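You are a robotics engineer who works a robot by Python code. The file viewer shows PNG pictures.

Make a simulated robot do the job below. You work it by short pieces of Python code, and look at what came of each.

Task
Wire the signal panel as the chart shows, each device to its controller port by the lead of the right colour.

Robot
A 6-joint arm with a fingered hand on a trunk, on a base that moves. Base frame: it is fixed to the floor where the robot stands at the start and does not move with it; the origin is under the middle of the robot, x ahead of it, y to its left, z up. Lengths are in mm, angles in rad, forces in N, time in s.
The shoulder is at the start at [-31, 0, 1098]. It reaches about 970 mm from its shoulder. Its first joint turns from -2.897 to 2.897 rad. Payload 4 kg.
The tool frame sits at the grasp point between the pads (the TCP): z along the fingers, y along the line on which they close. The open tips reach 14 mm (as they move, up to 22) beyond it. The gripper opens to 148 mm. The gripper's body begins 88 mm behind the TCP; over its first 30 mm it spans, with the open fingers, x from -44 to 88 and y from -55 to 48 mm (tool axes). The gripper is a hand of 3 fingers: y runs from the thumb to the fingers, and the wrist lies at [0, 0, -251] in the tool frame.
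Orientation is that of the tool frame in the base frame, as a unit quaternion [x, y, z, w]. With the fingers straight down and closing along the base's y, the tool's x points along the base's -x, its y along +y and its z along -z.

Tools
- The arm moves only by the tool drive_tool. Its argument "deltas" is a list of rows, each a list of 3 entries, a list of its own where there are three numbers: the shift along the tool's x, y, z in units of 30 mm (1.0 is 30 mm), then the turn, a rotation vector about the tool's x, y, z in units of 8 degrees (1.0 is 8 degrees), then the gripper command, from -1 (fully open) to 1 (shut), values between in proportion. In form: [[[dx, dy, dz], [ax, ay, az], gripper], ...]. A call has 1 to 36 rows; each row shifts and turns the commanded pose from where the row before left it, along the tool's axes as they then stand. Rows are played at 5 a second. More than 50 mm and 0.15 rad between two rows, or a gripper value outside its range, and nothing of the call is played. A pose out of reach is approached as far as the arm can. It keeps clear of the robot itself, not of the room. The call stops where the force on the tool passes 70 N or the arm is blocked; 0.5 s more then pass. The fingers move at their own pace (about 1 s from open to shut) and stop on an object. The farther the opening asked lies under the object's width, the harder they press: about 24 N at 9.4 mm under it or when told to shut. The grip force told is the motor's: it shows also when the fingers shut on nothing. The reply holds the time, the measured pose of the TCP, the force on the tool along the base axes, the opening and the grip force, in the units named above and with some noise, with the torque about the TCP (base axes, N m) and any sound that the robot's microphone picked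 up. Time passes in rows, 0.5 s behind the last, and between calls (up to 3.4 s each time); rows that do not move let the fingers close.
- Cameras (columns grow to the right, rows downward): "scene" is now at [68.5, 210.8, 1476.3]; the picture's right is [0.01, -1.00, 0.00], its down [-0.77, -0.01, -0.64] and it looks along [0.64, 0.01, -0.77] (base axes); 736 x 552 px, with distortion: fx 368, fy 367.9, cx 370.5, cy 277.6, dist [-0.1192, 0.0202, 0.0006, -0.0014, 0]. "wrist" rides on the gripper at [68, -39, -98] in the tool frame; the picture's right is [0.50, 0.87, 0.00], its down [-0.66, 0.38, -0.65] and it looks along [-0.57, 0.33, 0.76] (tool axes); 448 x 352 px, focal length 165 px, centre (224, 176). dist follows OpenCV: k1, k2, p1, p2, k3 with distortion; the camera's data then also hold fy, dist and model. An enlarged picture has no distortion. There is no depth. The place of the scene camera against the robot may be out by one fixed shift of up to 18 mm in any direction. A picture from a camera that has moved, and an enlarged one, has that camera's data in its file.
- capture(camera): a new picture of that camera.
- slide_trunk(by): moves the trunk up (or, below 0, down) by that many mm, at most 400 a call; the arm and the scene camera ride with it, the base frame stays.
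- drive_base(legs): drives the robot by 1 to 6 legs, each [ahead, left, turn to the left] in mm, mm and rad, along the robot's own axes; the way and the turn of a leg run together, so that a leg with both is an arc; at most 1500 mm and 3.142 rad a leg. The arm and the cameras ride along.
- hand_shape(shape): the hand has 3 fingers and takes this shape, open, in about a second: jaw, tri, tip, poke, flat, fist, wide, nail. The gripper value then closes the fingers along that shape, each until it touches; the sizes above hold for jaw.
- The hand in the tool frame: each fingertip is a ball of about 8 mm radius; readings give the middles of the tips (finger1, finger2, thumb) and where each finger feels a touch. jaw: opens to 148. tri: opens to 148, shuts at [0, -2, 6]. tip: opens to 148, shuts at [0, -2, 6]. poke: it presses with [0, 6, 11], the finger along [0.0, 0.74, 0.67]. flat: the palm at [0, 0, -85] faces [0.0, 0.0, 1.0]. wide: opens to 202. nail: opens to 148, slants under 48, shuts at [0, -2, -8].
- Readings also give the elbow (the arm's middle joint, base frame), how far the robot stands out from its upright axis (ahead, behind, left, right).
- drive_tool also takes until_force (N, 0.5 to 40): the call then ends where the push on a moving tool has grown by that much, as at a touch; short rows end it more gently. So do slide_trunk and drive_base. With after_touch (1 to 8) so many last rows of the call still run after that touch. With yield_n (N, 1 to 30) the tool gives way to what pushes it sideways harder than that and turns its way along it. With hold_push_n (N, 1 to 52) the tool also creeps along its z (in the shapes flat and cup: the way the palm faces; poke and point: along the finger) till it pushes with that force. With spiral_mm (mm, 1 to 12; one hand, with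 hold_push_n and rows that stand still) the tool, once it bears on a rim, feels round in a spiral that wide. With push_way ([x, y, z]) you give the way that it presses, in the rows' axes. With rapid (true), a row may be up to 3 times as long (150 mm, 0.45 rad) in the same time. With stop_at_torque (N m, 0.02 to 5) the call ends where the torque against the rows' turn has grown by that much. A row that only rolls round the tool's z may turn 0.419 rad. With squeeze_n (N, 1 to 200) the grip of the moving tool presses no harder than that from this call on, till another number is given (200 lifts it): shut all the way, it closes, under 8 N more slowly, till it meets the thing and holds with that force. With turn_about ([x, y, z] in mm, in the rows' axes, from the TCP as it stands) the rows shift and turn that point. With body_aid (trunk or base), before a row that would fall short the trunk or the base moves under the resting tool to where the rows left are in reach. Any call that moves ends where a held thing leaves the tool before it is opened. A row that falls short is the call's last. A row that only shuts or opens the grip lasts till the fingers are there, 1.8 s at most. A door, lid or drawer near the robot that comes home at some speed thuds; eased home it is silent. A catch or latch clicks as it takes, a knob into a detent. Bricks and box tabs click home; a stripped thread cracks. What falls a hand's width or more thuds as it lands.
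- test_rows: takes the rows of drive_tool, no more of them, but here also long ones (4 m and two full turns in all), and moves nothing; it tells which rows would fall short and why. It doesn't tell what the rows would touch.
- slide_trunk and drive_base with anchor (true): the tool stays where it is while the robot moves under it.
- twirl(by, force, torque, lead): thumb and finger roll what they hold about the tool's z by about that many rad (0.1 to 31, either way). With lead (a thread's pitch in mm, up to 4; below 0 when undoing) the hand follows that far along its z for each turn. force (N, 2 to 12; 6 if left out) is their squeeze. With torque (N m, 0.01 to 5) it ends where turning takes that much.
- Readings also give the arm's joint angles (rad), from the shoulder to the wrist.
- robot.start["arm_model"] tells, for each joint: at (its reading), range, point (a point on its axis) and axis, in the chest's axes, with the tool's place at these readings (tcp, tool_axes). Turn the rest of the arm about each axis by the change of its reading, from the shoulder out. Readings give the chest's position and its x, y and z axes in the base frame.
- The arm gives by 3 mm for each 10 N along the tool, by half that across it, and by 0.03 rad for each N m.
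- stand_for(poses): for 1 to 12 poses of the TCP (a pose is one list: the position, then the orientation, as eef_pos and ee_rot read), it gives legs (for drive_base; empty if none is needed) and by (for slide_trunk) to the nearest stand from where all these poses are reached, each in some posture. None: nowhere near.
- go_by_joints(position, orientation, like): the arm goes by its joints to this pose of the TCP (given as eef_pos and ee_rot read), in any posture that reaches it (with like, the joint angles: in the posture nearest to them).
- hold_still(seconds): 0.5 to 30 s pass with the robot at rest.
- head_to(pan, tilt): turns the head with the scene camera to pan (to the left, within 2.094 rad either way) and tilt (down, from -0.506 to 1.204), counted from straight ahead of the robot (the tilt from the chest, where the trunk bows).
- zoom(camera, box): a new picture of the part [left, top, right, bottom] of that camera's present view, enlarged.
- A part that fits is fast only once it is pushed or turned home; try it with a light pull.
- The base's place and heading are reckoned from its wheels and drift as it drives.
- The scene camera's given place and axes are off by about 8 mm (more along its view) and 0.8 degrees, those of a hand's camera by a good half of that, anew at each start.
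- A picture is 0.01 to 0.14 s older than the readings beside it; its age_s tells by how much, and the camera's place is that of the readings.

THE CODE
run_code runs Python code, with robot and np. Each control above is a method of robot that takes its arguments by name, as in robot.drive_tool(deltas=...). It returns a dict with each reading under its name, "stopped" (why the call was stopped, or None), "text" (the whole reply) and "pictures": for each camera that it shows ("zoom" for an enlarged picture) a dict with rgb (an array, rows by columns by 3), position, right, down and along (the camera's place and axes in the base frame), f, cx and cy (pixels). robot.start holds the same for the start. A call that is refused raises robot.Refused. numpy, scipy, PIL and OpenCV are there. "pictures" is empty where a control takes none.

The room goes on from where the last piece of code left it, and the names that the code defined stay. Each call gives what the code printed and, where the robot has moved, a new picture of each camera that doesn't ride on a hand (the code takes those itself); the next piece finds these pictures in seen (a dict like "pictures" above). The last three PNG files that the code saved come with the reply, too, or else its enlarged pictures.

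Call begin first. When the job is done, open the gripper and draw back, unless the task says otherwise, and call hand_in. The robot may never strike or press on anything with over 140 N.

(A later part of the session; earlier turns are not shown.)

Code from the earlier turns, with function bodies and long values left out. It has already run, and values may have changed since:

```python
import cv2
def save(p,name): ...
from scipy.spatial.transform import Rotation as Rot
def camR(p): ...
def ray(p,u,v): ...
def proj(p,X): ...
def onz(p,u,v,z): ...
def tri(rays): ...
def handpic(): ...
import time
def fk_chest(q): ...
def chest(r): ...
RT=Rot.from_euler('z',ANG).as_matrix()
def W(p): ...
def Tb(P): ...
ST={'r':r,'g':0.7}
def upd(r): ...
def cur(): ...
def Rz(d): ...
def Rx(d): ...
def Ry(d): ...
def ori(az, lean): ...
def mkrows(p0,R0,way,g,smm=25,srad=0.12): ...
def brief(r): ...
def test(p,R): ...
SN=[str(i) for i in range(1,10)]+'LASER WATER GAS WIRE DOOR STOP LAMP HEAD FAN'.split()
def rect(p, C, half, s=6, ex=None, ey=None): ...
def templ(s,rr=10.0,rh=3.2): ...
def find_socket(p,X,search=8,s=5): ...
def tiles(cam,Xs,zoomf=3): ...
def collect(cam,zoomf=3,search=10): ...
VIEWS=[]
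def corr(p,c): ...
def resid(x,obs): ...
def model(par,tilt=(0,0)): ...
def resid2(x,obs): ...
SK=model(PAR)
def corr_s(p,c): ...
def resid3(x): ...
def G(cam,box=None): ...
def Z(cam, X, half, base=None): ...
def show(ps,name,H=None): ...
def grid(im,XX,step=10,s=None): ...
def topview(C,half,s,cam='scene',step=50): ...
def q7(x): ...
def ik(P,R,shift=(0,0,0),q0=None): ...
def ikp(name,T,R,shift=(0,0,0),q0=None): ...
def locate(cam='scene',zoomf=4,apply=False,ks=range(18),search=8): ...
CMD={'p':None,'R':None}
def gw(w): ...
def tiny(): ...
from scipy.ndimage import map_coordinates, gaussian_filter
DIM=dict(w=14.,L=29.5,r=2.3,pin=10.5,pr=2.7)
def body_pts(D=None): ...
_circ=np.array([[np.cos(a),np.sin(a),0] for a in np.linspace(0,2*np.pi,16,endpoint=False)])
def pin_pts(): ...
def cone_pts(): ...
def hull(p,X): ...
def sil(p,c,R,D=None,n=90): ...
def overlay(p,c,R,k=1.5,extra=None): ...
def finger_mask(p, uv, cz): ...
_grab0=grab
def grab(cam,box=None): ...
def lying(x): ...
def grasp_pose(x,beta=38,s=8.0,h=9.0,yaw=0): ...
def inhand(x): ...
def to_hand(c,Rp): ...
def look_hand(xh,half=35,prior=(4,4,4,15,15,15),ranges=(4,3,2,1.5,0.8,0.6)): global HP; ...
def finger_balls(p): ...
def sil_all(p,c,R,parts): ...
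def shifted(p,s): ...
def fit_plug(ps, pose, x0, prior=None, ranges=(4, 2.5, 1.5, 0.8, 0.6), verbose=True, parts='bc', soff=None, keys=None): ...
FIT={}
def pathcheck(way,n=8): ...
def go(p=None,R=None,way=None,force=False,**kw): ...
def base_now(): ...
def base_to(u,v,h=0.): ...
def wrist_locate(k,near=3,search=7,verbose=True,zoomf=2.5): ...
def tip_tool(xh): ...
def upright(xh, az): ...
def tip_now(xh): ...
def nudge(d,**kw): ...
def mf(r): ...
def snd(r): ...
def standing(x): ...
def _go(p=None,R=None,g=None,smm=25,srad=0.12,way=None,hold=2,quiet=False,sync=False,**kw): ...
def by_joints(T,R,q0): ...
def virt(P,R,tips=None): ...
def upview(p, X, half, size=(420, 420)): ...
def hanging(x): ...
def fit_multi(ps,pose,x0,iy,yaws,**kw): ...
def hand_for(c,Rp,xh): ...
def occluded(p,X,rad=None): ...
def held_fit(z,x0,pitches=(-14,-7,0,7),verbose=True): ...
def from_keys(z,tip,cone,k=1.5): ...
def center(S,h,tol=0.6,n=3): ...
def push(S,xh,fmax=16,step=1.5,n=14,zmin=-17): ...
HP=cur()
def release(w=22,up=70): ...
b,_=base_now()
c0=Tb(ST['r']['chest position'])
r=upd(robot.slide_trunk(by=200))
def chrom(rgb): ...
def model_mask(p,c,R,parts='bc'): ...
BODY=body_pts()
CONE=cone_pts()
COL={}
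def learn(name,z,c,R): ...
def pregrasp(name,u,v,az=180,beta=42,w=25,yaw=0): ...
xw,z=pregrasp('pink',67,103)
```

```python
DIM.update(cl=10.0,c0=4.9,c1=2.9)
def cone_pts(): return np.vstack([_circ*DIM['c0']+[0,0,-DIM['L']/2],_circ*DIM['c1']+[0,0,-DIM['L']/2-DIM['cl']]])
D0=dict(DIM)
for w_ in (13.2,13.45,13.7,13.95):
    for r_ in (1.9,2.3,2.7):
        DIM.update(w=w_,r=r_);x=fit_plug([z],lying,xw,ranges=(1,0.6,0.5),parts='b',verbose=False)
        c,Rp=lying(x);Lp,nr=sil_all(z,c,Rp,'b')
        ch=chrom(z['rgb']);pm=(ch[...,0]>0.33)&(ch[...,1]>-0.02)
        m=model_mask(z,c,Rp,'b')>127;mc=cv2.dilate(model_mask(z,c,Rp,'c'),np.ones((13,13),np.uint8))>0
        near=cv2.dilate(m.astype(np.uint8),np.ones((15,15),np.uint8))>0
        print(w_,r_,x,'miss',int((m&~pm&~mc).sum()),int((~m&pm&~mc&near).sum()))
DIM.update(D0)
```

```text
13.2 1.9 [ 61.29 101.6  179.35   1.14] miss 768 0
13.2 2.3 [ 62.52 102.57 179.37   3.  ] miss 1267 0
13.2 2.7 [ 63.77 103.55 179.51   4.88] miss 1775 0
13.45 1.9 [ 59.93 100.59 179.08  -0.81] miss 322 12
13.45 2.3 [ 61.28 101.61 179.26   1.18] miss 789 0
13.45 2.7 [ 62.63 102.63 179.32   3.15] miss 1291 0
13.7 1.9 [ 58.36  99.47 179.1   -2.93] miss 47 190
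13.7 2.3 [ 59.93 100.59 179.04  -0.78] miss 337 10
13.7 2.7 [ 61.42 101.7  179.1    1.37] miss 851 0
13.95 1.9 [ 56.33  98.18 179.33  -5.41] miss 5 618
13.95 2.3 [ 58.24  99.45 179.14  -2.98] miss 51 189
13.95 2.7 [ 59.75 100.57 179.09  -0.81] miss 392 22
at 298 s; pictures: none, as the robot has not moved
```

```python
from scipy.optimize import minimize
DIM.update(w=13.6,L=28.7,r=2.1,pin=10.0,cl=9.9,c0=4.8,c1=2.9);ZT=860.
BODY=body_pts();CONE=cone_pts()
def classes(z,name):
    ch=chrom(z['rgb']);a,b,l=ch[...,0],ch[...,1],ch[...,2];c=COL[name]
    fing=((a<-0.17)&(b>0.12)&(b<0.5))|((a<-0.04)&(a>-0.3)&(b<0.05)&(b>-0.25)&(l>3.9))
    if name=='black': pl=(np.abs(a-c[0])<0.13)&(np.abs(b-c[1])<0.13)&(l<4.45)
    else:
        n=np.hypot(c[0]-0.1,c[1]+0.12);e=np.array([c[0]-0.1,c[1]+0.12])/n
        t=(a-0.1)*e[0]+(b+0.12)*e[1];s=np.abs(-(a-0.1)*e[1]+(b+0.12)*e[0])
        pl=(t>0.55*n)&(s<0.13+0.12*t)
        if name=='blue': pl=(b>0.5)&(a<-0.3)
    return pl,fing&~pl
def region_fit(z,name,pose,x0,prior,starts=((0,),),use_fing=True,verbose=True):
    pl,fg=classes(z,name)
    Sx=np.where(pl,1.,-1.)
    if use_fing:
        # fingers only count as neutral where the finger model could stand in front
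        Sx[fg]=-0.15
    Sx=Sx.astype(np.float32);x0=np.array(x0,float);prior=np.array(prior,float)
    c,_=pose(x0);sc=z['f']/((c-z['position'])@camR(z))[2]
    def cost(y):
        x=x0+y*prior;m=model_mask(z,*pose(x))
        return -float((m*Sx).sum())/255/sc**2+1.0*float(y@y)
    best=None
    for s in starts:
        y=np.zeros(len(x0))+np.array(s,float)/prior if len(s)>1 else np.zeros(len(x0))
        for step in (0.6,0.2):
            r=minimize(cost,y,method='Nelder-Mead',options=dict(initial_simplex=np.vstack([y,y+np.eye(len(y))*step]),xatol=0.01,fatol=0.05,maxfev=350));y=r.x
        if best is None or r.fun<best[0]: best=(r.fun,x0+y*prior)
    x=best[1];m=model_mask(z,*pose(x))>127
    FIT['cover']=(pl&m).sum()/sc**2;FIT['bad']=(m&~pl&~fg).sum()/sc**2
    if verbose: print('region',x,'plug mm2 %.0f, bad mm2 %.1f'%(FIT['cover'],FIT['bad']))
    return x
def clsim(z,name):
    pl,fg=classes(z,name);im=np.zeros(pl.shape+(3,),np.uint8);im[pl]=(255,255,255);im[fg]=(60,60,160);return im
t0=time.time()
xw=region_fit(z,'pink',lying,xw,(5,5,8,2));print(time.time()-t0)
def touchdown(name,xw,beta=42,w=25,s=9.0,yaw=0):
    Pg,Rg=grasp_pose(xw,beta,s=s,yaw=yaw)
    go(g=gw(w),hold=5,quiet=True)
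    r=go(Pg+[0,0,5],Rg,smm=6,until_force=4,hold=0,quiet=True)
    if r['stopped']: print('early touch',r.get('touch'));return None
    go(hold=3,quiet=True)
    z=Z('wrist',lying(xw)[0],35);x=region_fit(z,name,lying,xw,(3,3,5,1.5))
    Pg,_=grasp_pose(x,beta,s=s,yaw=yaw);d=Pg-cur()[0];d[2]=0
    if np.linalg.norm(d)>0.8: nudge(d,quiet=True,hold=3)
    r=nudge([0,0,-9],smm=1.5,until_force=2.5,hold=0,quiet=True)
    p,R=cur();print('tips',[Tb(p+R@np.array(t)).round(1) for t in r['fingertips']],r.get('touch'),'plug',x)
    return x
x=touchdown('pink',xw)
z=Z('wrist',lying(xw)[0],45)
show([overlay(z,*lying(x)),clsim(z,'pink')],'a.png',528)
```

```text
region [ 59.94 100.52 179.35  -0.02] plug mm2 555, bad mm2 7.2
0.060445547103881836
region [ 61.56 101.36 179.65  -0.18] plug mm2 507, bad mm2 31.7
tips [array([ 70.5, 119.7, 868.6]), array([ 69.7,  82.7, 868.6]), array([ 49.3, 101.6, 889.8])] [None, [-20.0, 16.3, 12.3], None] plug [ 61.56 101.36 179.65  -0.18]
at 305 s; pictures: scene, a.png
```

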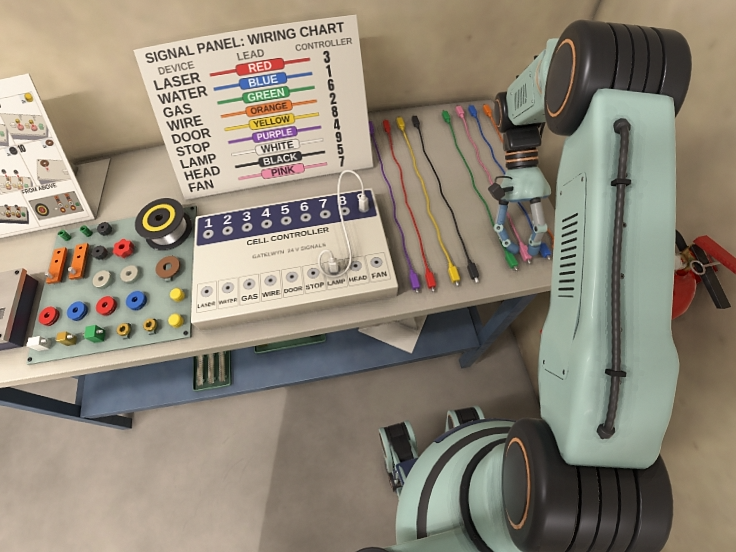

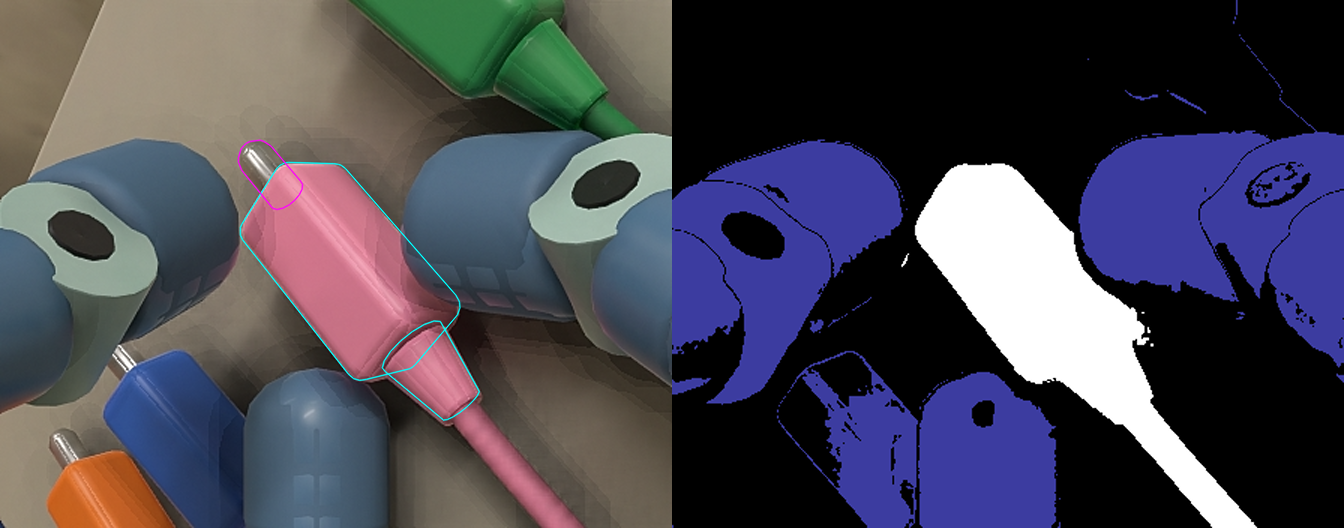

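```python
def geo_fing(z,c,rad=9.6):
    h,w_=np.asarray(z['rgb']).shape[:2];m=np.zeros((h,w_),np.uint8);B=finger_balls(z)
    dz=((B-z['position'])@camR(z))[:,2];cz=((c-z['position'])@camR(z))[2];uv=proj(z,B);n=len(B)//3
    for f in range(3):
        if dz[f*n]>cz+3: continue
        for a,d in zip(uv[f*n:f*n+12],dz[f*n:f*n+12]):
            if d>20: cv2.circle(m,(int(a[0]),int(a[1])),int(rad*z['f']/d),1,-1)
    return m>0
def region_fit(z,name,pose,x0,prior,starts=((0,),),verbose=True):
    pl,fg=classes(z,name);x0=np.array(x0,float);prior=np.array(prior,float)
    c,_=pose(x0);sc=z['f']/((c-z['position'])@camR(z))[2]
    gf=geo_fing(z,c)&~pl
    Sx=np.where(pl,1.,-1.);Sx[fg]=-0.4;Sx[gf]=-0.04;Sx=Sx.astype(np.float32)
    def cost(y):
        x=x0+y*prior;m=model_mask(z,*pose(x))
        return -float((m*Sx).sum())/255/sc**2+1.0*float(y@y)
    best=None
    for s in starts:
        y=np.array(s,float)/prior if len(s)>1 else np.zeros(len(x0))
        for step in (0.8,0.4,0.15):
            r=minimize(cost,y,method='Nelder-Mead',options=dict(initial_simplex=np.vstack([y,y+np.eye(len(y))*step]),xatol=0.01,fatol=0.05,maxfev=500));y=r.x
        if best is None or r.fun<best[0]: best=(r.fun,x0+y*prior)
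    x=best[1];m=model_mask(z,*pose(x))>127
    FIT['cover']=(pl&m).sum()/sc**2;FIT['bad']=(m&~pl&~fg&~gf).sum()/sc**2;FIT['cost']=best[0]
    if verbose: print('region',x,'plug mm2 %.0f, bad mm2 %.1f'%(FIT['cover'],FIT['bad']))
    return x
def held(name,x0,half=30):
    global HP
    HP=cur();z=Z('wrist',inhand(x0)[0],half)
    x0=np.array(x0,float);x0[0]=-0.4;x0[4:]=0
    st=[(0,0,0,a,0,0) for a in (-12,-5,0,6)]+[(0,2,-2,-6,0,0),(0,-2,2,-6,0,0)]
    x=region_fit(z,name,inhand,x0,(0.5,5,5,15,1.2,1.5),starts=st);print('  tip',tip_tool(x)[0],ST['r']['fingertips'])
    return x,z
xh=to_hand(*lying(x));print(xh)
r=go(g=1.0,hold=6,squeeze_n=10,quiet=True);print(r['fingertips'],r.get('touch'))
r=nudge([0,0,30],smm=5,hold=1,quiet=True)
r=go(hold=3,squeeze_n=18,quiet=True);print(r['fingertips'],r.get('touch'))
xh,z=held('pink',[0,6,10,32,0,0])
show([overlay(z,*inhand(xh)),clsim(z,'pink')],'a.png',528)
```

```text
[ 0.06  5.64 12.82 42.13 -0.32  0.14]
[[12.2, 7.9, 6.9], [-10.6, 5.9, 6.3], [0.3, -3.9, 5.1]] [[8.1, 6.6, 6.0], [-5.7, 5.0, 6.5], [0.5, 0.3, 9.3]]
[[12.5, 5.9, 5.1], [-10.6, 5.9, 6.3], [0.3, -2.5, 5.2]] [[8.1, 6.2, 6.0], [-6.3, 5.2, 4.7], [0.4, 1.1, 7.0]]
region [ 0.56  6.95 15.31 39.94  1.13 -0.09] plug mm2 238, bad mm2 3.7
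  tip [ 1.04 -8.68 33.98] [[12.5, 5.9, 5.1], [-10.6, 5.9, 6.3], [0.3, -2.5, 5.2]]
at 310 s; pictures: scene, a.png
```

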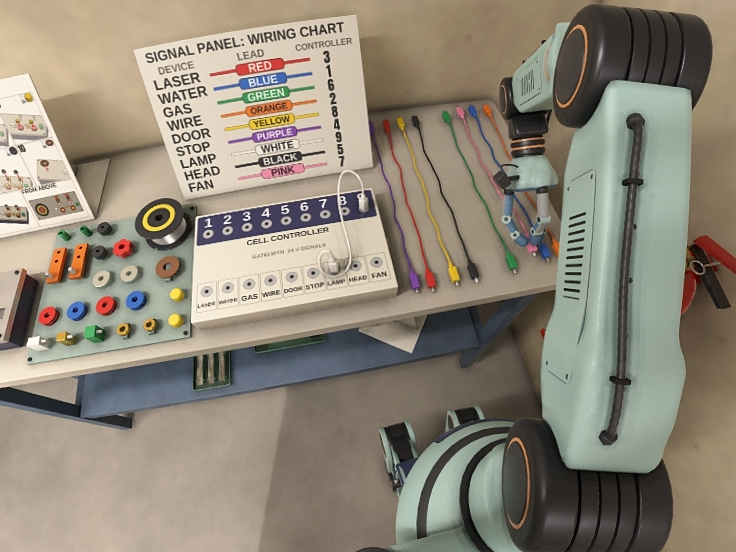

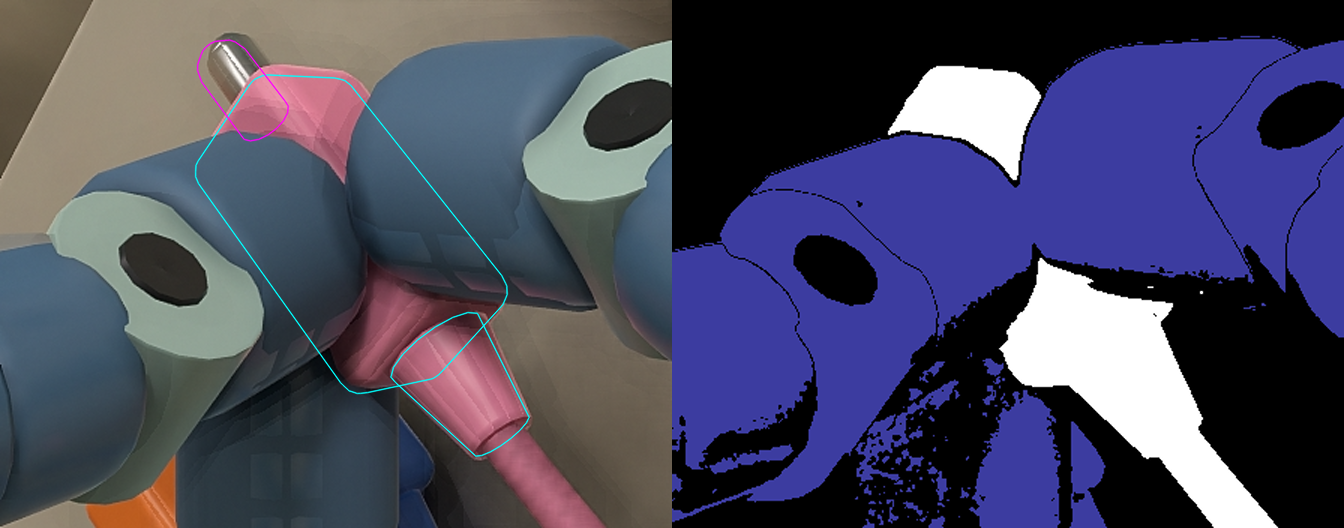

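```python
st=[(0,0,0,a,0,0) for a in (-6,0,6)]+[(2,-1,-4,0,0,0),(1,-1,-2,0,0,0)]
for pr in [(3,5,5,15,1.2,1.5),(3,5,5,15,5,8)]:
    x=region_fit(z,'pink',inhand,np.r_[xh[:4],0,0],pr,starts=st);print(FIT['cost'],tip_tool(x)[0])
im=overlay(z,*inhand(x));p,R=HP
for t in ST['r']['fingertips']:
    X=p+R@np.array(t);uv=proj(z,X)[0]*1.5;d=((X-z['position'])@camR(z))[2]
    cv2.circle(im,(int(uv[0]),int(uv[1])),int(8*z['f']/d*1.5),(255,255,0),1)
show([im],'a.png')
```

```text
region [ 2.42  6.07 13.07 36.74  0.62  0.09] plug mm2 264, bad mm2 4.7
-244.08636431269386 [ 2.68 -8.5  32.59]
region [ 2.23  6.17 13.28 37.83  1.16  0.51] plug mm2 265, bad mm2 4.8
-244.4165885304716 [ 2.73 -8.77 32.51]
at 310 s; pictures: a.png
```

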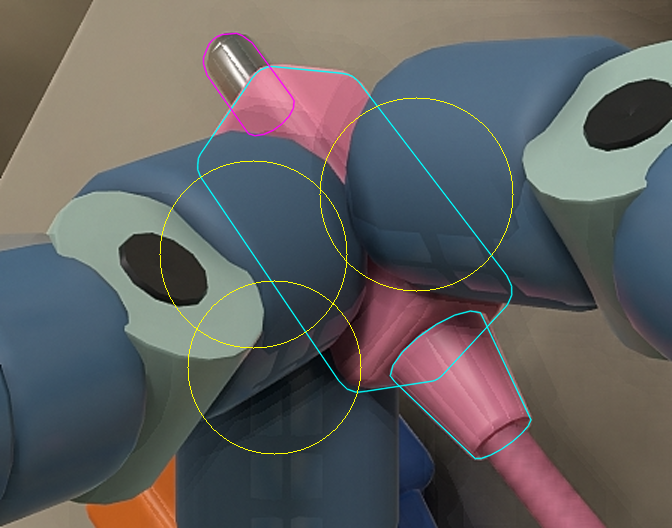

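```python
def held(name,x0,half=30):
    global HP
    HP=cur();z=Z('wrist',inhand(x0)[0],half)
    x0=np.array(x0,float);x0[0]=0.8;x0[4:]=0
    st=[(0,0,0,a,0,0) for a in (-12,-5,0,6)]+[(0,2,-2,-6,0,0),(0,-2,2,-6,0,0),(1,-1,-2,0,0,0)]
    x=region_fit(z,name,inhand,x0,(2,5,5,15,2.5,3),starts=st)
    t=ST['r'].get('touch') or [None]*3;Rp=Rx(x[3])@Ry(x[4])
    print('  tip',tip_tool(x)[0],'contacts in plug frame',[None if a is None else (Rp.T@(np.array(a)+[0.75,1.3,0]-x[:3])).round(1).tolist() for a in t])
    return x,z
nudge([0,0,-28],smm=5,quiet=True)
go(g=gw(25),hold=5,quiet=True)
nudge([0,0,3],hold=3,quiet=True)
z=Z('wrist',lying(xw)[0],35);xw=region_fit(z,'pink',lying,xw,(4,4,8,1.5))
def close_on_table(name,xw,beta=42,s=9.0,yaw=0):
    Pg,Rg=grasp_pose(xw,beta,s=s,yaw=yaw);d=Pg-cur()[0];d[2]=0
    go(CMD['p']+d,Rg,quiet=True,hold=2)
    go(g=gw(19),hold=4,quiet=True)
    r=nudge([0,0,-9],smm=1.5,until_force=3,hold=0,quiet=True)
    p,R=cur();print('tips',[Tb(p+R@np.array(t)).round(1) for t in r['fingertips']],r.get('touch'))
    r=nudge([0,0,-2.0],g=1.0,smm=1,hold=5,squeeze_n=10,quiet=True);print(mf(r),r['fingertips'],r.get('touch'))
    r=nudge([0,0,30],smm=5,hold=1,quiet=True)
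    r=go(hold=3,squeeze_n=18,quiet=True);print(r['fingertips'],r.get('touch'))
    return held(name,[0,6,10,32,0,0])
xh,z=close_on_table('pink',xw)
show([overlay(z,*inhand(xh))],'a.png',528)
```

```text
region [ 62.63 101.98 177.82   0.89] plug mm2 530, bad mm2 6.8
tips [array([ 71.3, 117.4, 869.6]), array([ 70.8,  88.1, 869.8]), array([ 53.3, 103. , 888.3])] [[18.1, 15.0, 11.6], [-17.9, 14.6, 11.1], None]
[-0.32 -0.37  3.39] [[12.1, 4.3, 6.6], [-12.9, 5.7, 5.2], [0.0, -6.9, 4.5]] [[6.8, 5.7, 5.7], [-7.6, 6.1, 5.7], [-0.1, -3.2, 7.9]]
[[11.1, 6.3, 6.0], [-11.5, 6.4, 4.9], [-0.7, -3.8, 4.1]] [[7.0, 5.3, 4.9], [-6.9, 6.7, 4.5], [-0.5, -0.2, 7.0]]
region [-1.59  0.77 16.26 38.09 -1.62  0.77] plug mm2 211, bad mm2 9.2
  tip [ -2.28 -14.24  35.42] contacts in plug frame [[9.0, -2.4, -12.8], [-4.9, -1.6, -13.6], [1.6, -5.5, -7.5]]
at 324 s; pictures: scene, a.png
```

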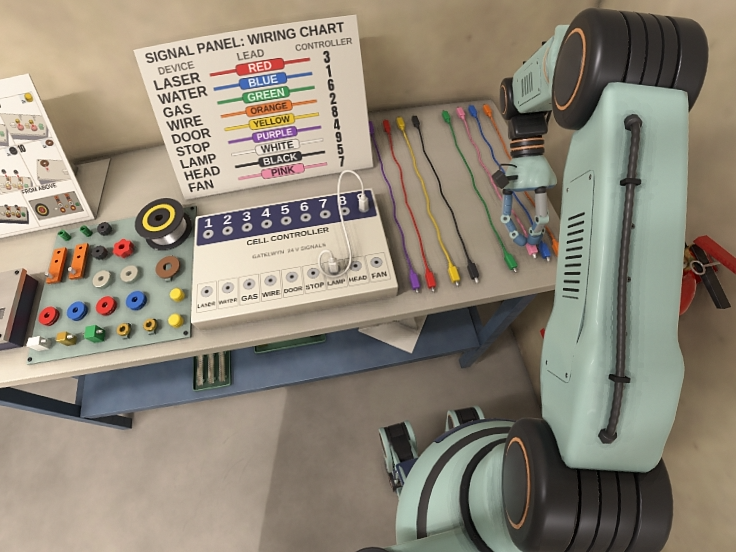

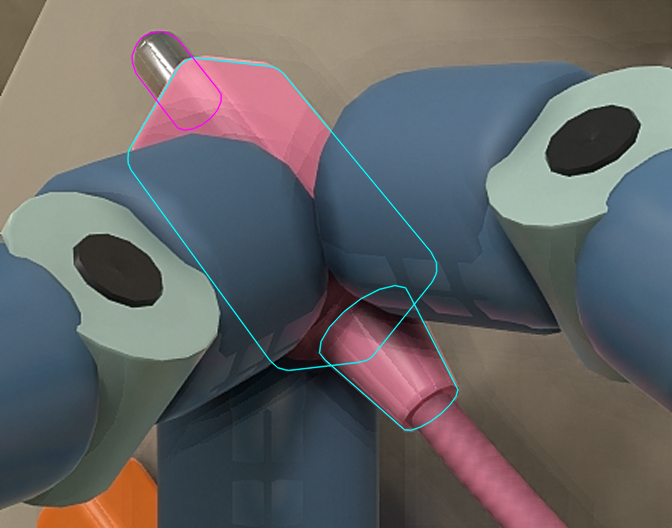

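```python
def held(name,x0,half=30):
    global HP
    HP=cur();z=Z('wrist',inhand(x0)[0],half)
    ft=np.array(ST['r']['fingertips']);t=ST['r'].get('touch') or [None]*3
    x0=np.array(x0,float);x0[0]=(ft[0,0]+ft[1,0])/2+0.4;x0[4:]=0
    st=[(0,0,0,a,0,0) for a in (-12,-5,0,6)]+[(0,2,-2,-6,0,0),(0,-2,2,-6,0,0),(0,-2,3,4,0,0)]
    x=region_fit(z,name,inhand,x0,(0.45,5,5,15,2,2.5),starts=st);Rp=Rx(x[3])@Ry(x[4])
    print('  tip',tip_tool(x)[0],'contacts',[None if a is None else (Rp.T@(np.array(a)+[0.4,0.7,0]-x[:3])).round(1).tolist() for a in t])
    return x,z
def lift_lead(v,pitch,u0=70):
    go(way=[(W([u0+60,v,1040]),ori(180,-20)),(W([u0+110,v,1190]),ori(180,10)),(W([u0+120,v,1330]),ori(170,min(pitch,30)))],smm=14,srad=0.07,hold=4)
lift_lead(103,38)
upd(robot.head_to(pan=-0.35,tilt=0.8))
xh,z=held('pink',xh)
show([overlay(z,*inhand(xh)),G('wrist')],'a.png',440)
```

```text
T=[ 190.9  103.4 1327.8] F=[-0.3 -0.1  0. ] w=5.0 q=[0.5, -0.05, 0.0, 1.36, 0.23, 1.2, -0.33] err=2.4mm 0.2deg  [] []
region [ 0.    4.55 18.05 35.6  -0.64  0.25] plug mm2 203, bad mm2 12.1
  tip [-0.27 -9.62 37.85] contacts [[8.0, -6.5, -12.6], [-6.4, -6.6, -12.0], [0.6, -7.8, -8.2]]
at 334 s; pictures: scene, a.png
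```

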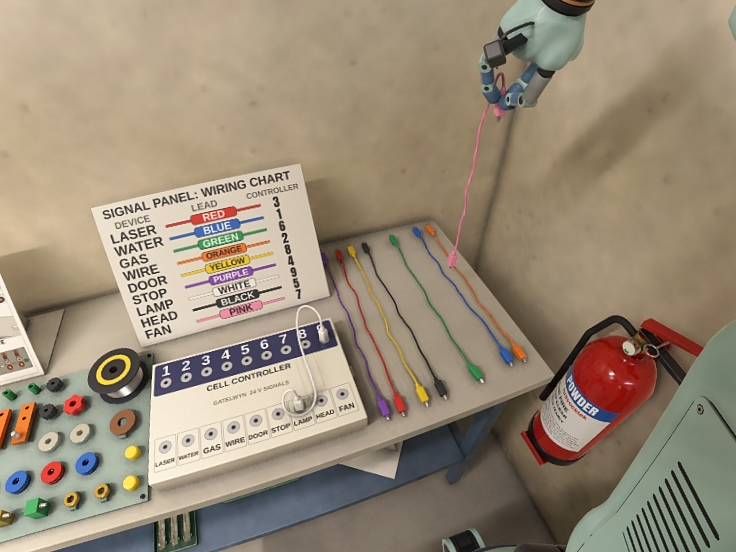

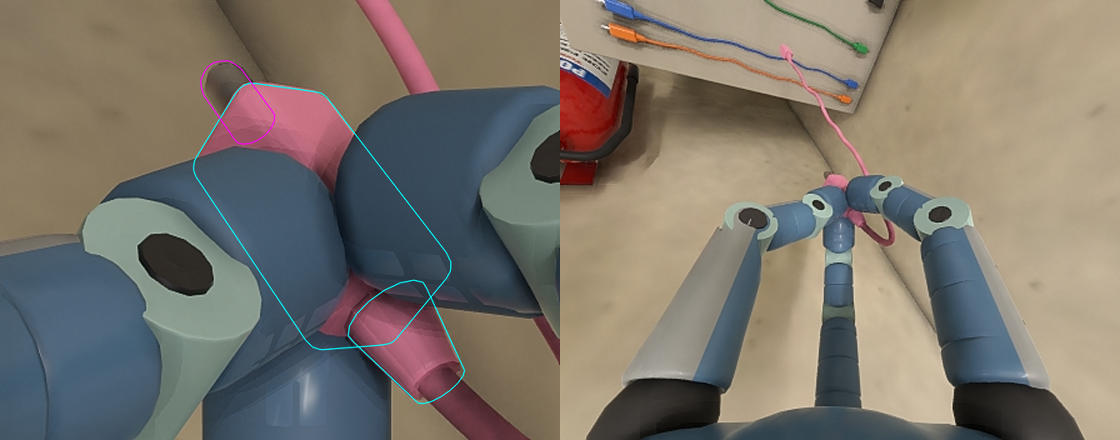

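```python
r=ST['r'];print(r['text'])
```

```text
clock: 332.8
eef_pos: [658.2, 44.8, 1327.7]
ee_rot: [0.638, 0.725, 0.193, 0.171]
wrist_force: [0.7, -0.1, -0.8]
moment: [-0.03, 0.0, -0.02]
grip_width: 5.0
grasp_force: 18.5
shape: tip
fingertips: [[11.1, 6.3, 6.0], [-11.7, 7.4, 5.2], [0.3, -3.7, 4.4]]
touch: [[7.7, 5.9, 4.1], [-6.7, 5.5, 4.4], [0.3, 2.3, 6.9]]
joint angles: [0.499, -0.056, 0.0, 1.365, 0.234, 1.197, -0.325]
elbow: [200.8, 86.6, 1466.4]
trunk travel left (down, up): [-249.0, 68.0]
robot x, y, heading: [159.9, 79.7, 0.305]
stands out: [493.0, 293.0, 356.0, 260.0]
chest position: [100.0, 62.6, 1101.5]
chest axes: [[0.942, 0.2978, -0.155], [-0.3015, 0.9535, 0.0], [0.1478, 0.0467, 0.9879]]
head pan, tilt: [-0.351, 0.799]
at 334 s; pictures: none, as the robot has not moved
```

```python
for i in range(2):
    upd(robot.hold_still(seconds=5));xh,z=held('pink',xh);print(ST['r']['fingertips'],ST['r']['touch'],ST['r']['grip_width'])
p,R=cur();zs=Z('scene',p+R@np.array([0,5,15]),40)
show([overlay(z,*inhand(xh)),zs],'a.png',440)
```

```text
region [-0.33  4.51 18.84 35.25 -0.91  0.2 ] plug mm2 212, bad mm2 12.2
  tip [-0.71 -9.54 38.72] contacts [[7.9, -6.1, -11.9], [-7.1, -6.4, -12.4], [0.8, -8.9, -8.8]]
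[[11.1, 6.3, 6.0], [-12.2, 6.0, 4.7], [0.0, -4.6, 4.4]] [[7.4, 5.6, 5.7], [-7.6, 5.8, 4.9], [0.2, 1.6, 6.5]] 5.6
region [-0.31  4.47 18.83 34.86 -1.05  0.18] plug mm2 214, bad mm2 12.0
  tip [-0.75 -9.45 38.81] contacts [[7.6, -6.2, -12.2], [-6.1, -5.7, -12.7], [0.6, -8.9, -7.5]]
[[11.1, 6.3, 6.0], [-12.2, 6.0, 4.7], [0.0, -4.6, 4.4]] [[7.1, 5.6, 5.4], [-6.6, 6.4, 5.0], [0.0, 0.7, 7.6]] 5.6
at 349 s; pictures: scene, a.png
```

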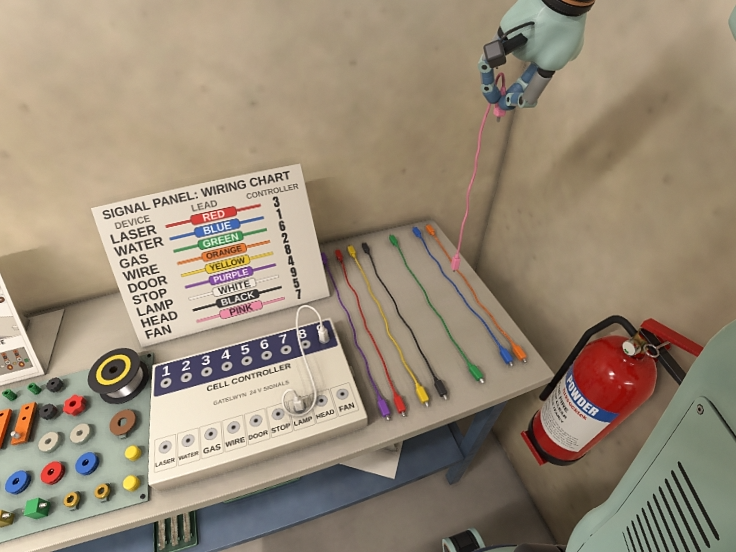

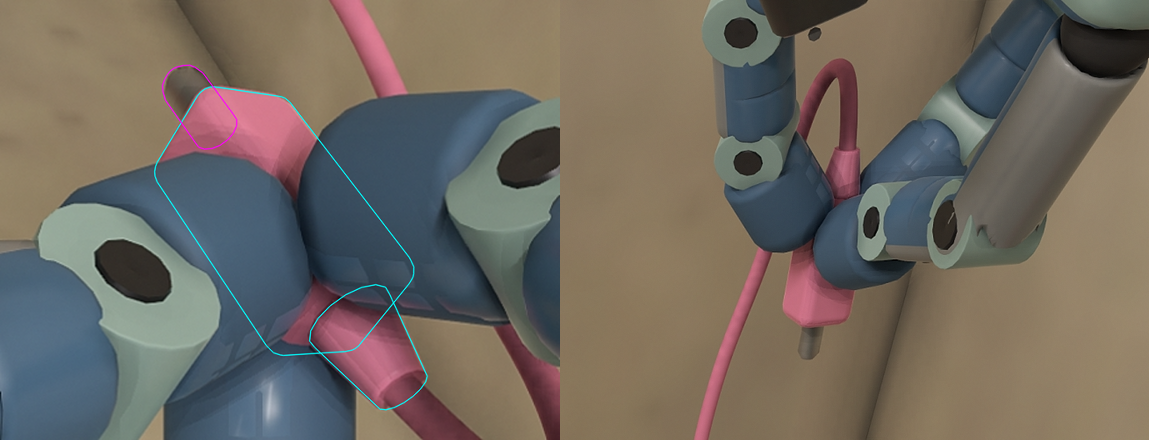

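```python
def carry_first(k,az,xh,base,vdrop=None):
    Ri=upright(xh,az);v=Tb(SK[k])[1]
    p,_=cur();t=Tb(p)
    go(W([120,max(t[1],200),1330]),ori(160,28),smm=10,srad=0.06,quiet=True)
    base_to(*base)
    vd=v if vdrop is None else vdrop
    go(W([-75,vd,1320]),ori(az,30),smm=10,srad=0.06,hold=5,quiet=True)
    go(W([-70,vd,1060]),Ri,smm=13,quiet=True)
    go(SK[k]+[0,0,55]-Ri@tip_tool(xh)[0],Ri,smm=10,hold=4)
def hover(name,k,az,xh,h=10):
    S=wrist_locate(k)
    xh,z=held(name,xh);Ri=upright(xh,az)
    go(S+[0,0,h+8]-Ri@tip_tool(xh)[0],Ri,smm=6,hold=3,quiet=True)
    S2=wrist_locate(k);S=S if S2 is None else S2
    center(S,h)
    return S,xh
def snap2(name,S,xh,hs=55):
    global HP
    HP=cur();zs=Z('scene',S+[0,0,20],hs);zw=Z('wrist',S+[0,0,14],34)
    show([zs,overlay(zw,*inhand(xh),extra=S)],'a.png',480)
k=SN.index('FAN')
carry_first(k,140,xh,(-440,265),vdrop=385)
upd(robot.head_to(pan=-0.1,tilt=1.05))
S,xh=hover('pink',k,140,xh,h=6)
snap2('pink',S,xh)
```

```text
base (array([-437.58,  269.54]), 0.0050000000000000044) None
T=[ 72.  406.8 995.8] F=[-0.2 -0.1 -0.6] w=5.6 q=[-0.5, 0.35, 0.0, 1.83, -0.96, 0.81, 1.89] err=1.6mm 0.2deg  [] []
sockets ['8', 'FAN'] shift [-3.65 -0.87 -1.42] yaw 4.9 mrad rms 0.07
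region [-0.16  3.52 14.33 37.54  2.06  0.12] plug mm2 221, bad mm2 23.0
  tip [  0.72 -11.31  33.62] contacts [[7.0, -4.2, -8.8], [-5.9, -3.3, -9.3], [1.1, -4.5, -5.3]]
sockets ['8', 'FAN'] shift [-1.73  0.08 -2.39] yaw 7.9 mrad rms 0.09
tip-S [0.47 0.16 6.62]
at 375 s; pictures: scene, a.png
```

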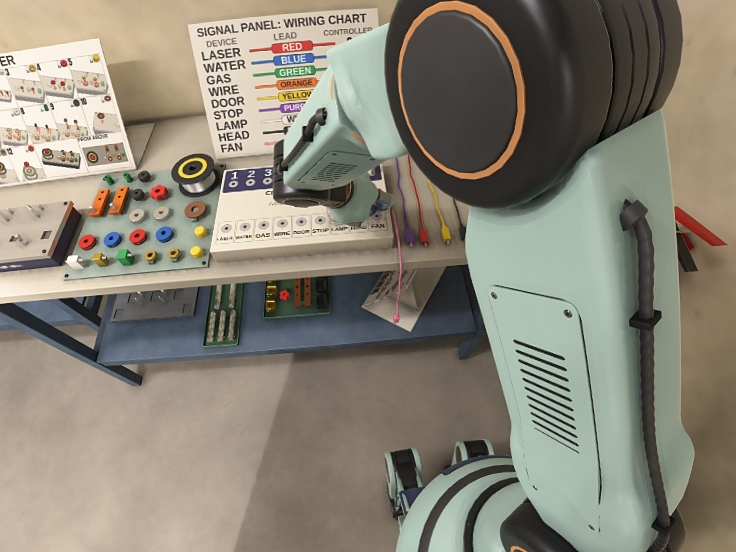

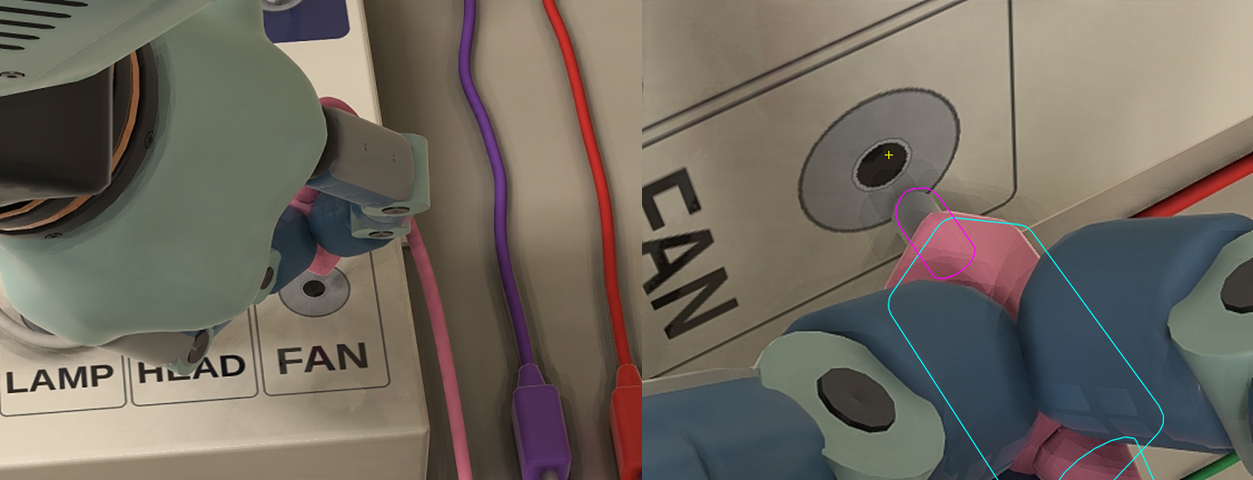

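```python
def align(name,S,xh,h=5,n=2):
    global HP
    for i in range(n):
        HP=cur();z=Z('wrist',inhand(xh)[0]+[0,0,-8],44)
        ft=np.array(ST['r']['fingertips']);x0=np.array(xh,float);x0[0]=(ft[0,0]+ft[1,0])/2+0.4;x0[4:]=0
        xh=region_fit(z,name,inhand,x0,(0.45,5,5,15,2,2.5),starts=[(0,0,0,a,0,0) for a in (-6,0,6)]+[(0,1,2,0,0,0),(0,-1,-2,0,0,0)])
        f=find_socket(z,S,5)
        if f and f[1]>0.7: S=f[2]
        else: print('socket not seen',f and f[1])
        d=S+[0,0,h]-tip_now(xh);print('  corr',RT.T@d,'tip',tip_tool(xh)[0])
        if np.linalg.norm(d[:2])<0.7: break
        nudge(d,smm=4,hold=3,quiet=True)
    return S,xh,z
def touch_in(S,xh,dz=12):
    r=nudge([0,0,-dz],smm=1.2,until_force=3,hold=0,quiet=True);t=RT.T@(tip_now(xh)-S);print('touch at',t,r['wrist_force'],bool(r['stopped']));return t
S,xh,z=align('pink',S,xh)
t=touch_in(S,xh)
snap2('pink',S,xh)
```

```text
region [-0.59  2.05 14.99 32.32 -1.31  0.07] plug mm2 195, bad mm2 27.0
  corr [ 1.15 -3.04 -3.28] tip [ -1.15 -10.97  35.56]
region [-0.49  4.   18.33 34.1  -0.97  0.13] plug mm2 193, bad mm2 31.9
  corr [-1.19  3.11  2.45] tip [-0.91 -9.65 38.49]
touch at [ 1.49 -0.48 -0.75] [0.3, 0.5, 0.7] True
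at 379 s; pictures: scene, a.png
```

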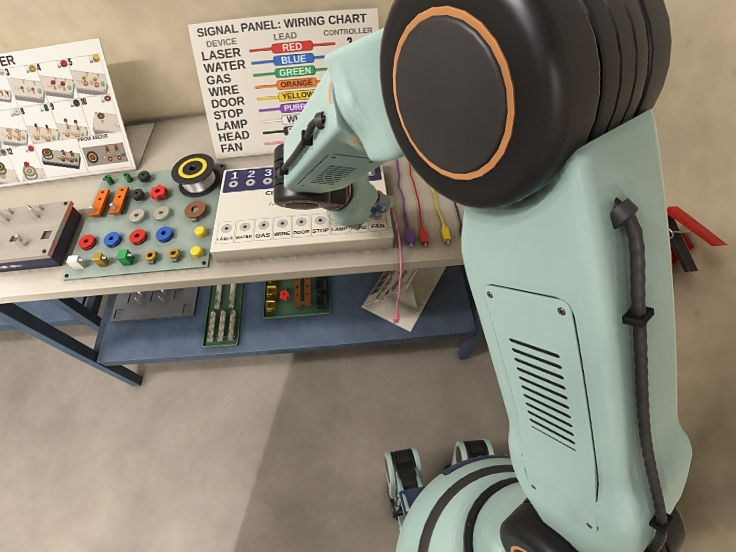

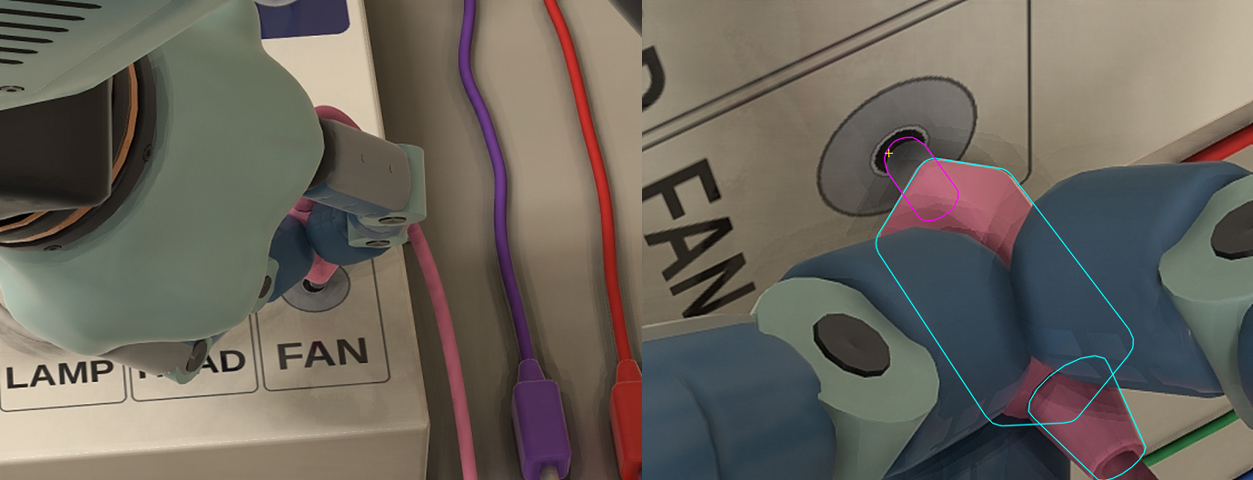

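```python
def push(S,xh,fmax=17,step=1.5,n=18,zmin=-19):
    snapped=False;log=[]
    for i in range(n):
        F=mf(ST['r']);lat=RT@np.r_[np.clip(F[:2]*0.12,-0.5,0.5),0] if i else np.zeros(3)
        r=nudge(lat+[0,0,-step],hold=3,quiet=True)
        F=mf(r);t=RT.T@(tip_now(xh)-S);log.append(f'{t[2]:.1f}:{F[2]:.0f}'+('*' if snd(r) else ''))
        if snapped and F[2]>11: break
        if any('snap' in s for s in snd(r)): snapped=True
        if F[2]>fmax or np.linalg.norm(F[:2])>9 or t[2]<zmin: break
        if t[2]>-3.5 and F[2]>7: print('on the rim?');break
    print(' '.join(log),'| tip',t.round(1),'F',F.round(1),r['fingertips'],'SNAP' if snapped else 'NO SNAP')
    return snapped
ok=push(S,xh)
snap2('pink',S,xh)
```

```text
on the rim?
-1.0:2 -1.4:4 -2.4:5 -2.8:6 -2.1:9 | tip [-0.1  1.4 -2.1] F [-1.5  1.6  8.6] [[10.6, 6.4, 5.2], [-12.2, 6.0, 4.7], [0.1, -2.9, 3.3]] NO SNAP
at 383 s; pictures: scene, a.png
```

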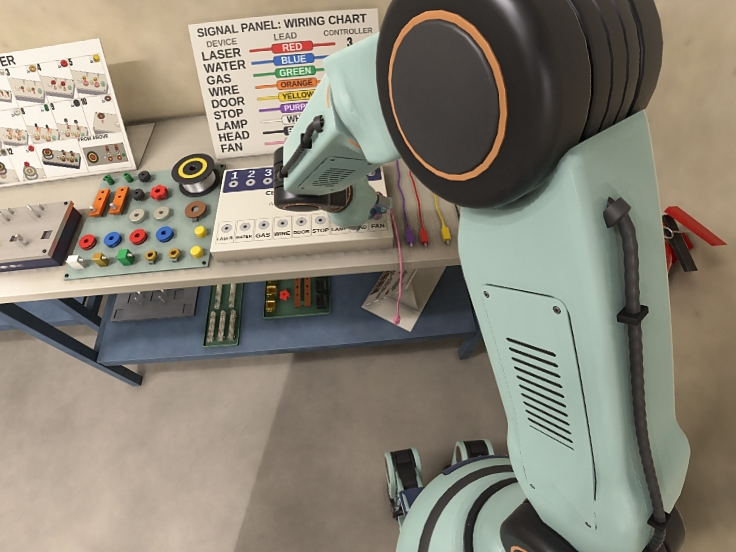

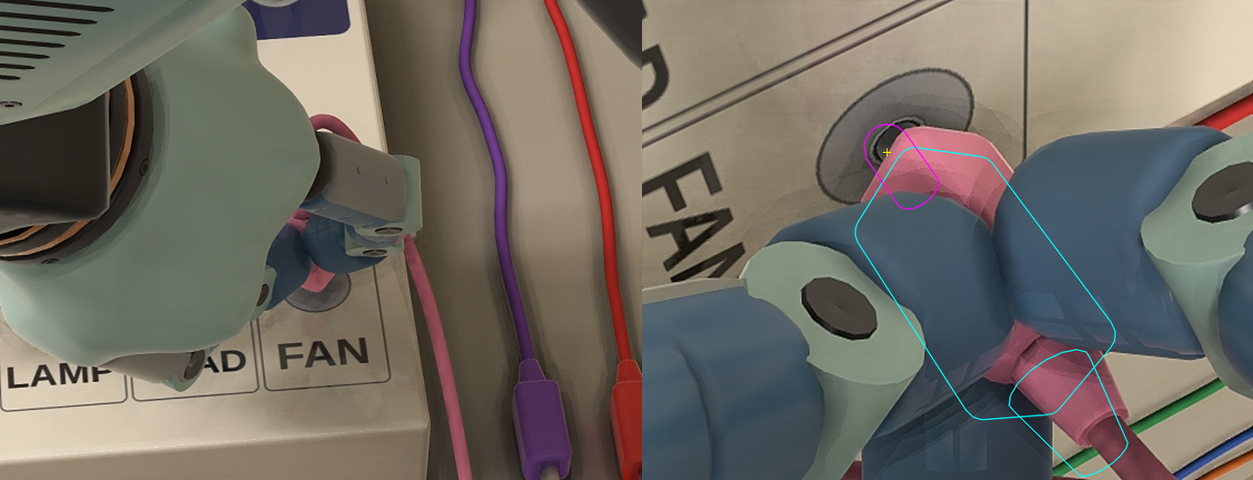

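```python
ts_=[];rs_=[]
for v in range(7):
    q=VIEWS[v][0];ts_.append(q['Rt'].T@(q['position']-q['tcp']));rs_.append(q['Rt'].T@camR(q))
RAWT=np.median(ts_,0);RAWR=Rot.from_matrix(np.array(rs_)).mean().as_matrix();print(RAWT,np.std(ts_,0))
def grab(cam,box=None):
    p=_grab0(cam,box);p['tips']=ST['r']['fingertips']
    if cam=='wrist':
        p['Rt']=camR(p)@RAWR.T;p['tcp']=np.array(p['position'])-p['Rt']@RAWT
    return p
def held(name,x0,half=36,z=None,starts=None):
    global HP
    HP=cur()
    if z is None: z=Z('wrist',inhand(x0)[0],half)
    HP=(z['tcp'],z['Rt'])
    ft=np.array(ST['r']['fingertips']);t=ST['r'].get('touch') or [None]*3
    x0=np.array(x0,float);x0[0]=(ft[0,0]+ft[1,0])/2+0.4;x0[4:]=0
    st=starts or [(0,0,0,a,0,0) for a in (-12,-5,0,6)]+[(0,2,-2,-6,0,0),(0,-2,2,-6,0,0),(0,-2,3,4,0,0)]
    x=region_fit(z,name,inhand,x0,(0.6,5,5,15,2,2.5),starts=st);Rp=Rx(x[3])@Ry(x[4])
    print('  tip',tip_tool(x)[0],'contacts',[None if a is None else (Rp.T@(np.array(a)+[0.4,0.7,0]-x[:3])).round(1).tolist() for a in t])
    return x,z
def look_hand(xh,half=35,prior=(4,4,4,15,15,15),ranges=(4,3,2,1.5,0.8,0.6)):
    global HP
    HP=cur();z=Z('wrist',inhand(xh)[0],half);HP=(z['tcp'],z['Rt'])
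    return fit_plug([z],inhand,xh,prior=prior,ranges=ranges),z
def snap2(name,S,xh,hs=55):
    global HP
    zs=Z('scene',S+[0,0,20],hs);zw=Z('wrist',S+[0,0,14],34);HP=(zw['tcp'],zw['Rt'])
    show([zs,overlay(zw,*inhand(xh),extra=S)],'a.png',480)
def align(name,S,xh,h=5,n=3):
    global HP
    for i in range(n):
        upd(robot.hold_still(seconds=0.5))
        HP=cur();z=Z('wrist',inhand(xh)[0]+[0,0,-8],44)
        if i==0: xh,_=held(name,xh,z=z)
        HP=(z['tcp'],z['Rt'])
        f=find_socket(z,S,5)
        if f and f[1]>0.7: S=f[2]
        else: print('socket not seen',f and f[1])
        d=S+[0,0,h]-(HP[0]+HP[1]@tip_tool(xh)[0]);print('  corr',RT.T@d)
        if np.linalg.norm(d[:2])<0.8: break
        nudge(d*(1 if i==0 else 0.7),smm=4,hold=2,quiet=True)
    return S,xh,z
def push(S,xh,fmax=17,step=1.5,n=18,zmin=-19,rim=True):
    snapped=False;log=[]
    for i in range(n):
        F=mf(ST['r']);lat=RT@np.r_[np.clip(F[:2]*0.12,-0.5,0.5),0] if i else np.zeros(3)
        r=nudge(lat+[0,0,-step],hold=4,quiet=True)
        F=mf(r);t=RT.T@(tip_now(xh)-S);log.append(f'{t[2]:.1f}:{F[2]:.0f}'+('*' if snd(r) else ''))
        if snapped and F[2]>11: break
        if any('snap' in s for s in snd(r)): snapped=True
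        if F[2]>fmax or np.linalg.norm(F[:2])>9 or t[2]<zmin: break
        if rim and t[2]>-3 and F[2]>9.5: print('on the rim?');break
    print(' '.join(log),'| tip',t.round(1),'F',F.round(1),r['fingertips'],'SNAP' if snapped else 'NO SNAP')
    return snapped
ok=push(S,xh,rim=False)
snap2('pink',S,xh)
```

```text
[ 67.4  -40.25 -97.5 ] [1.07 1.87 0.69]
-4.1:10 -3.7:13 -4.8:14 -6.1:16 -8.3:17 -9.4:17 -9.7:18 | tip [-0.1  2.  -9.7] F [-2.1 -0.1 18. ] [[12.3, 5.7, 5.4], [-12.4, 5.9, 5.3], [-0.3, 1.0, 0.9]] NO SNAP
at 391 s; pictures: scene, a.png
```

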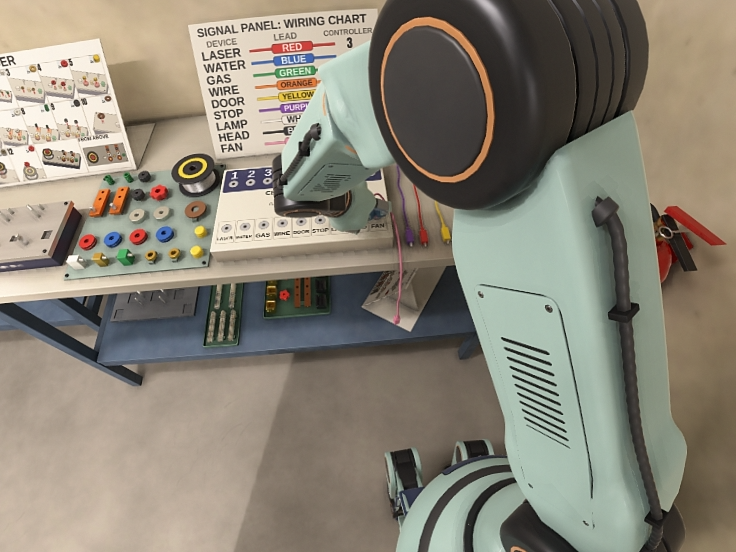

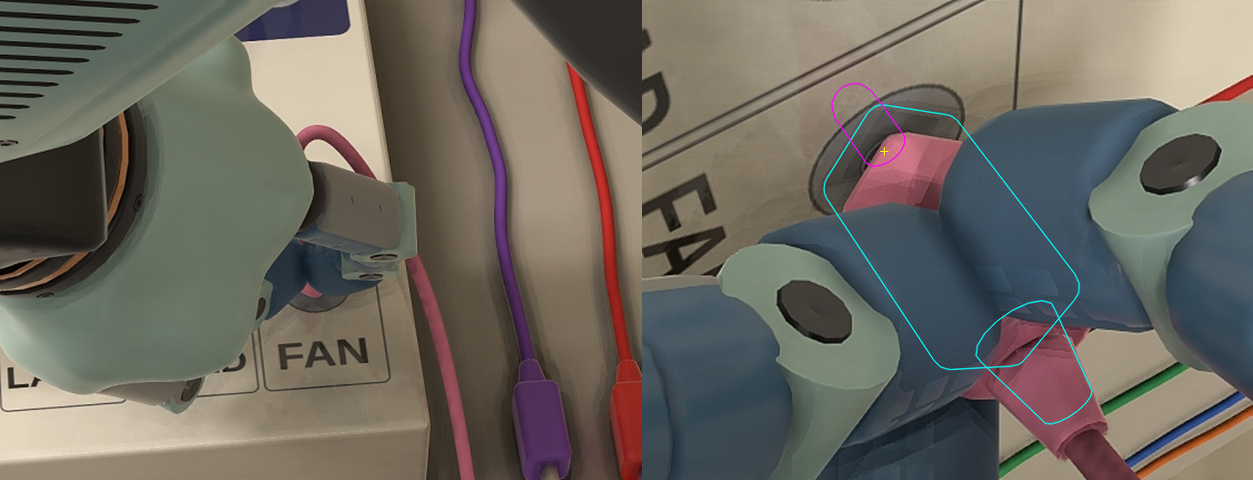

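```python
RAWT=np.array([67.55,-39.,-98.]);_a=np.array([-0.866*0.6547,0.5*0.6547,0.7559]);_r=np.array([0.5,0.866,0]);print(RAWR.T.round(3).tolist())
RAWR=np.c_[_r,np.cross(_a,_r),_a];u_,s_,vt_=np.linalg.svd(RAWR);RAWR=u_@vt_
r=nudge([0,0,4.5],hold=4);print(r['fingertips'],r['touch'])
xh1,z=held('pink',xh+[0,4,-2,8,0,0],half=40,starts=[(0,0,0,a,0,0) for a in (-10,-5,0,5,10)]+[(0,3,2,0,0,0),(0,-3,-2,0,0,0)])
c,Rp=inhand(xh1);f=find_socket(z,S,5);print('axis',RT.T@Rp[:,2],'tip-S',RT.T@(c+Rp[:,2]*24.35-S))
zs=Z('scene',S+[0,0,20],40)
show([zs,overlay(z,*inhand(xh1),extra=S)],'a.png',528)
```

```text
[[0.5, 0.866, -0.0], [-0.655, 0.378, -0.654], [-0.566, 0.327, 0.756]]
T=[ 66.8 411.3 927.7] F=[-0.9  0.8  9.8] w=7.0 q=[-0.53, 0.49, 0.0, 1.86, -1.14, 0.79, 2.1] err=5.8mm 0.6deg  [] []
[[12.8, 4.6, 5.7], [-12.4, 5.9, 5.3], [-0.3, 1.0, 0.9]] [[6.8, 5.4, 4.5], [-7.4, 6.3, 5.1], [0.5, 5.0, 4.1]]
region [ 0.36  6.   12.15 32.08 -0.48 -1.16] plug mm2 206, bad mm2 32.8
  tip [ 0.15 -6.93 32.78] contacts [[6.8, -4.0, -6.6], [-7.4, -2.9, -6.4], [0.5, -4.5, -6.7]]
axis [ 0.05 -0.09 -0.99] tip-S [ 1.01  2.35 -2.38]
at 392 s; pictures: scene, a.png
```

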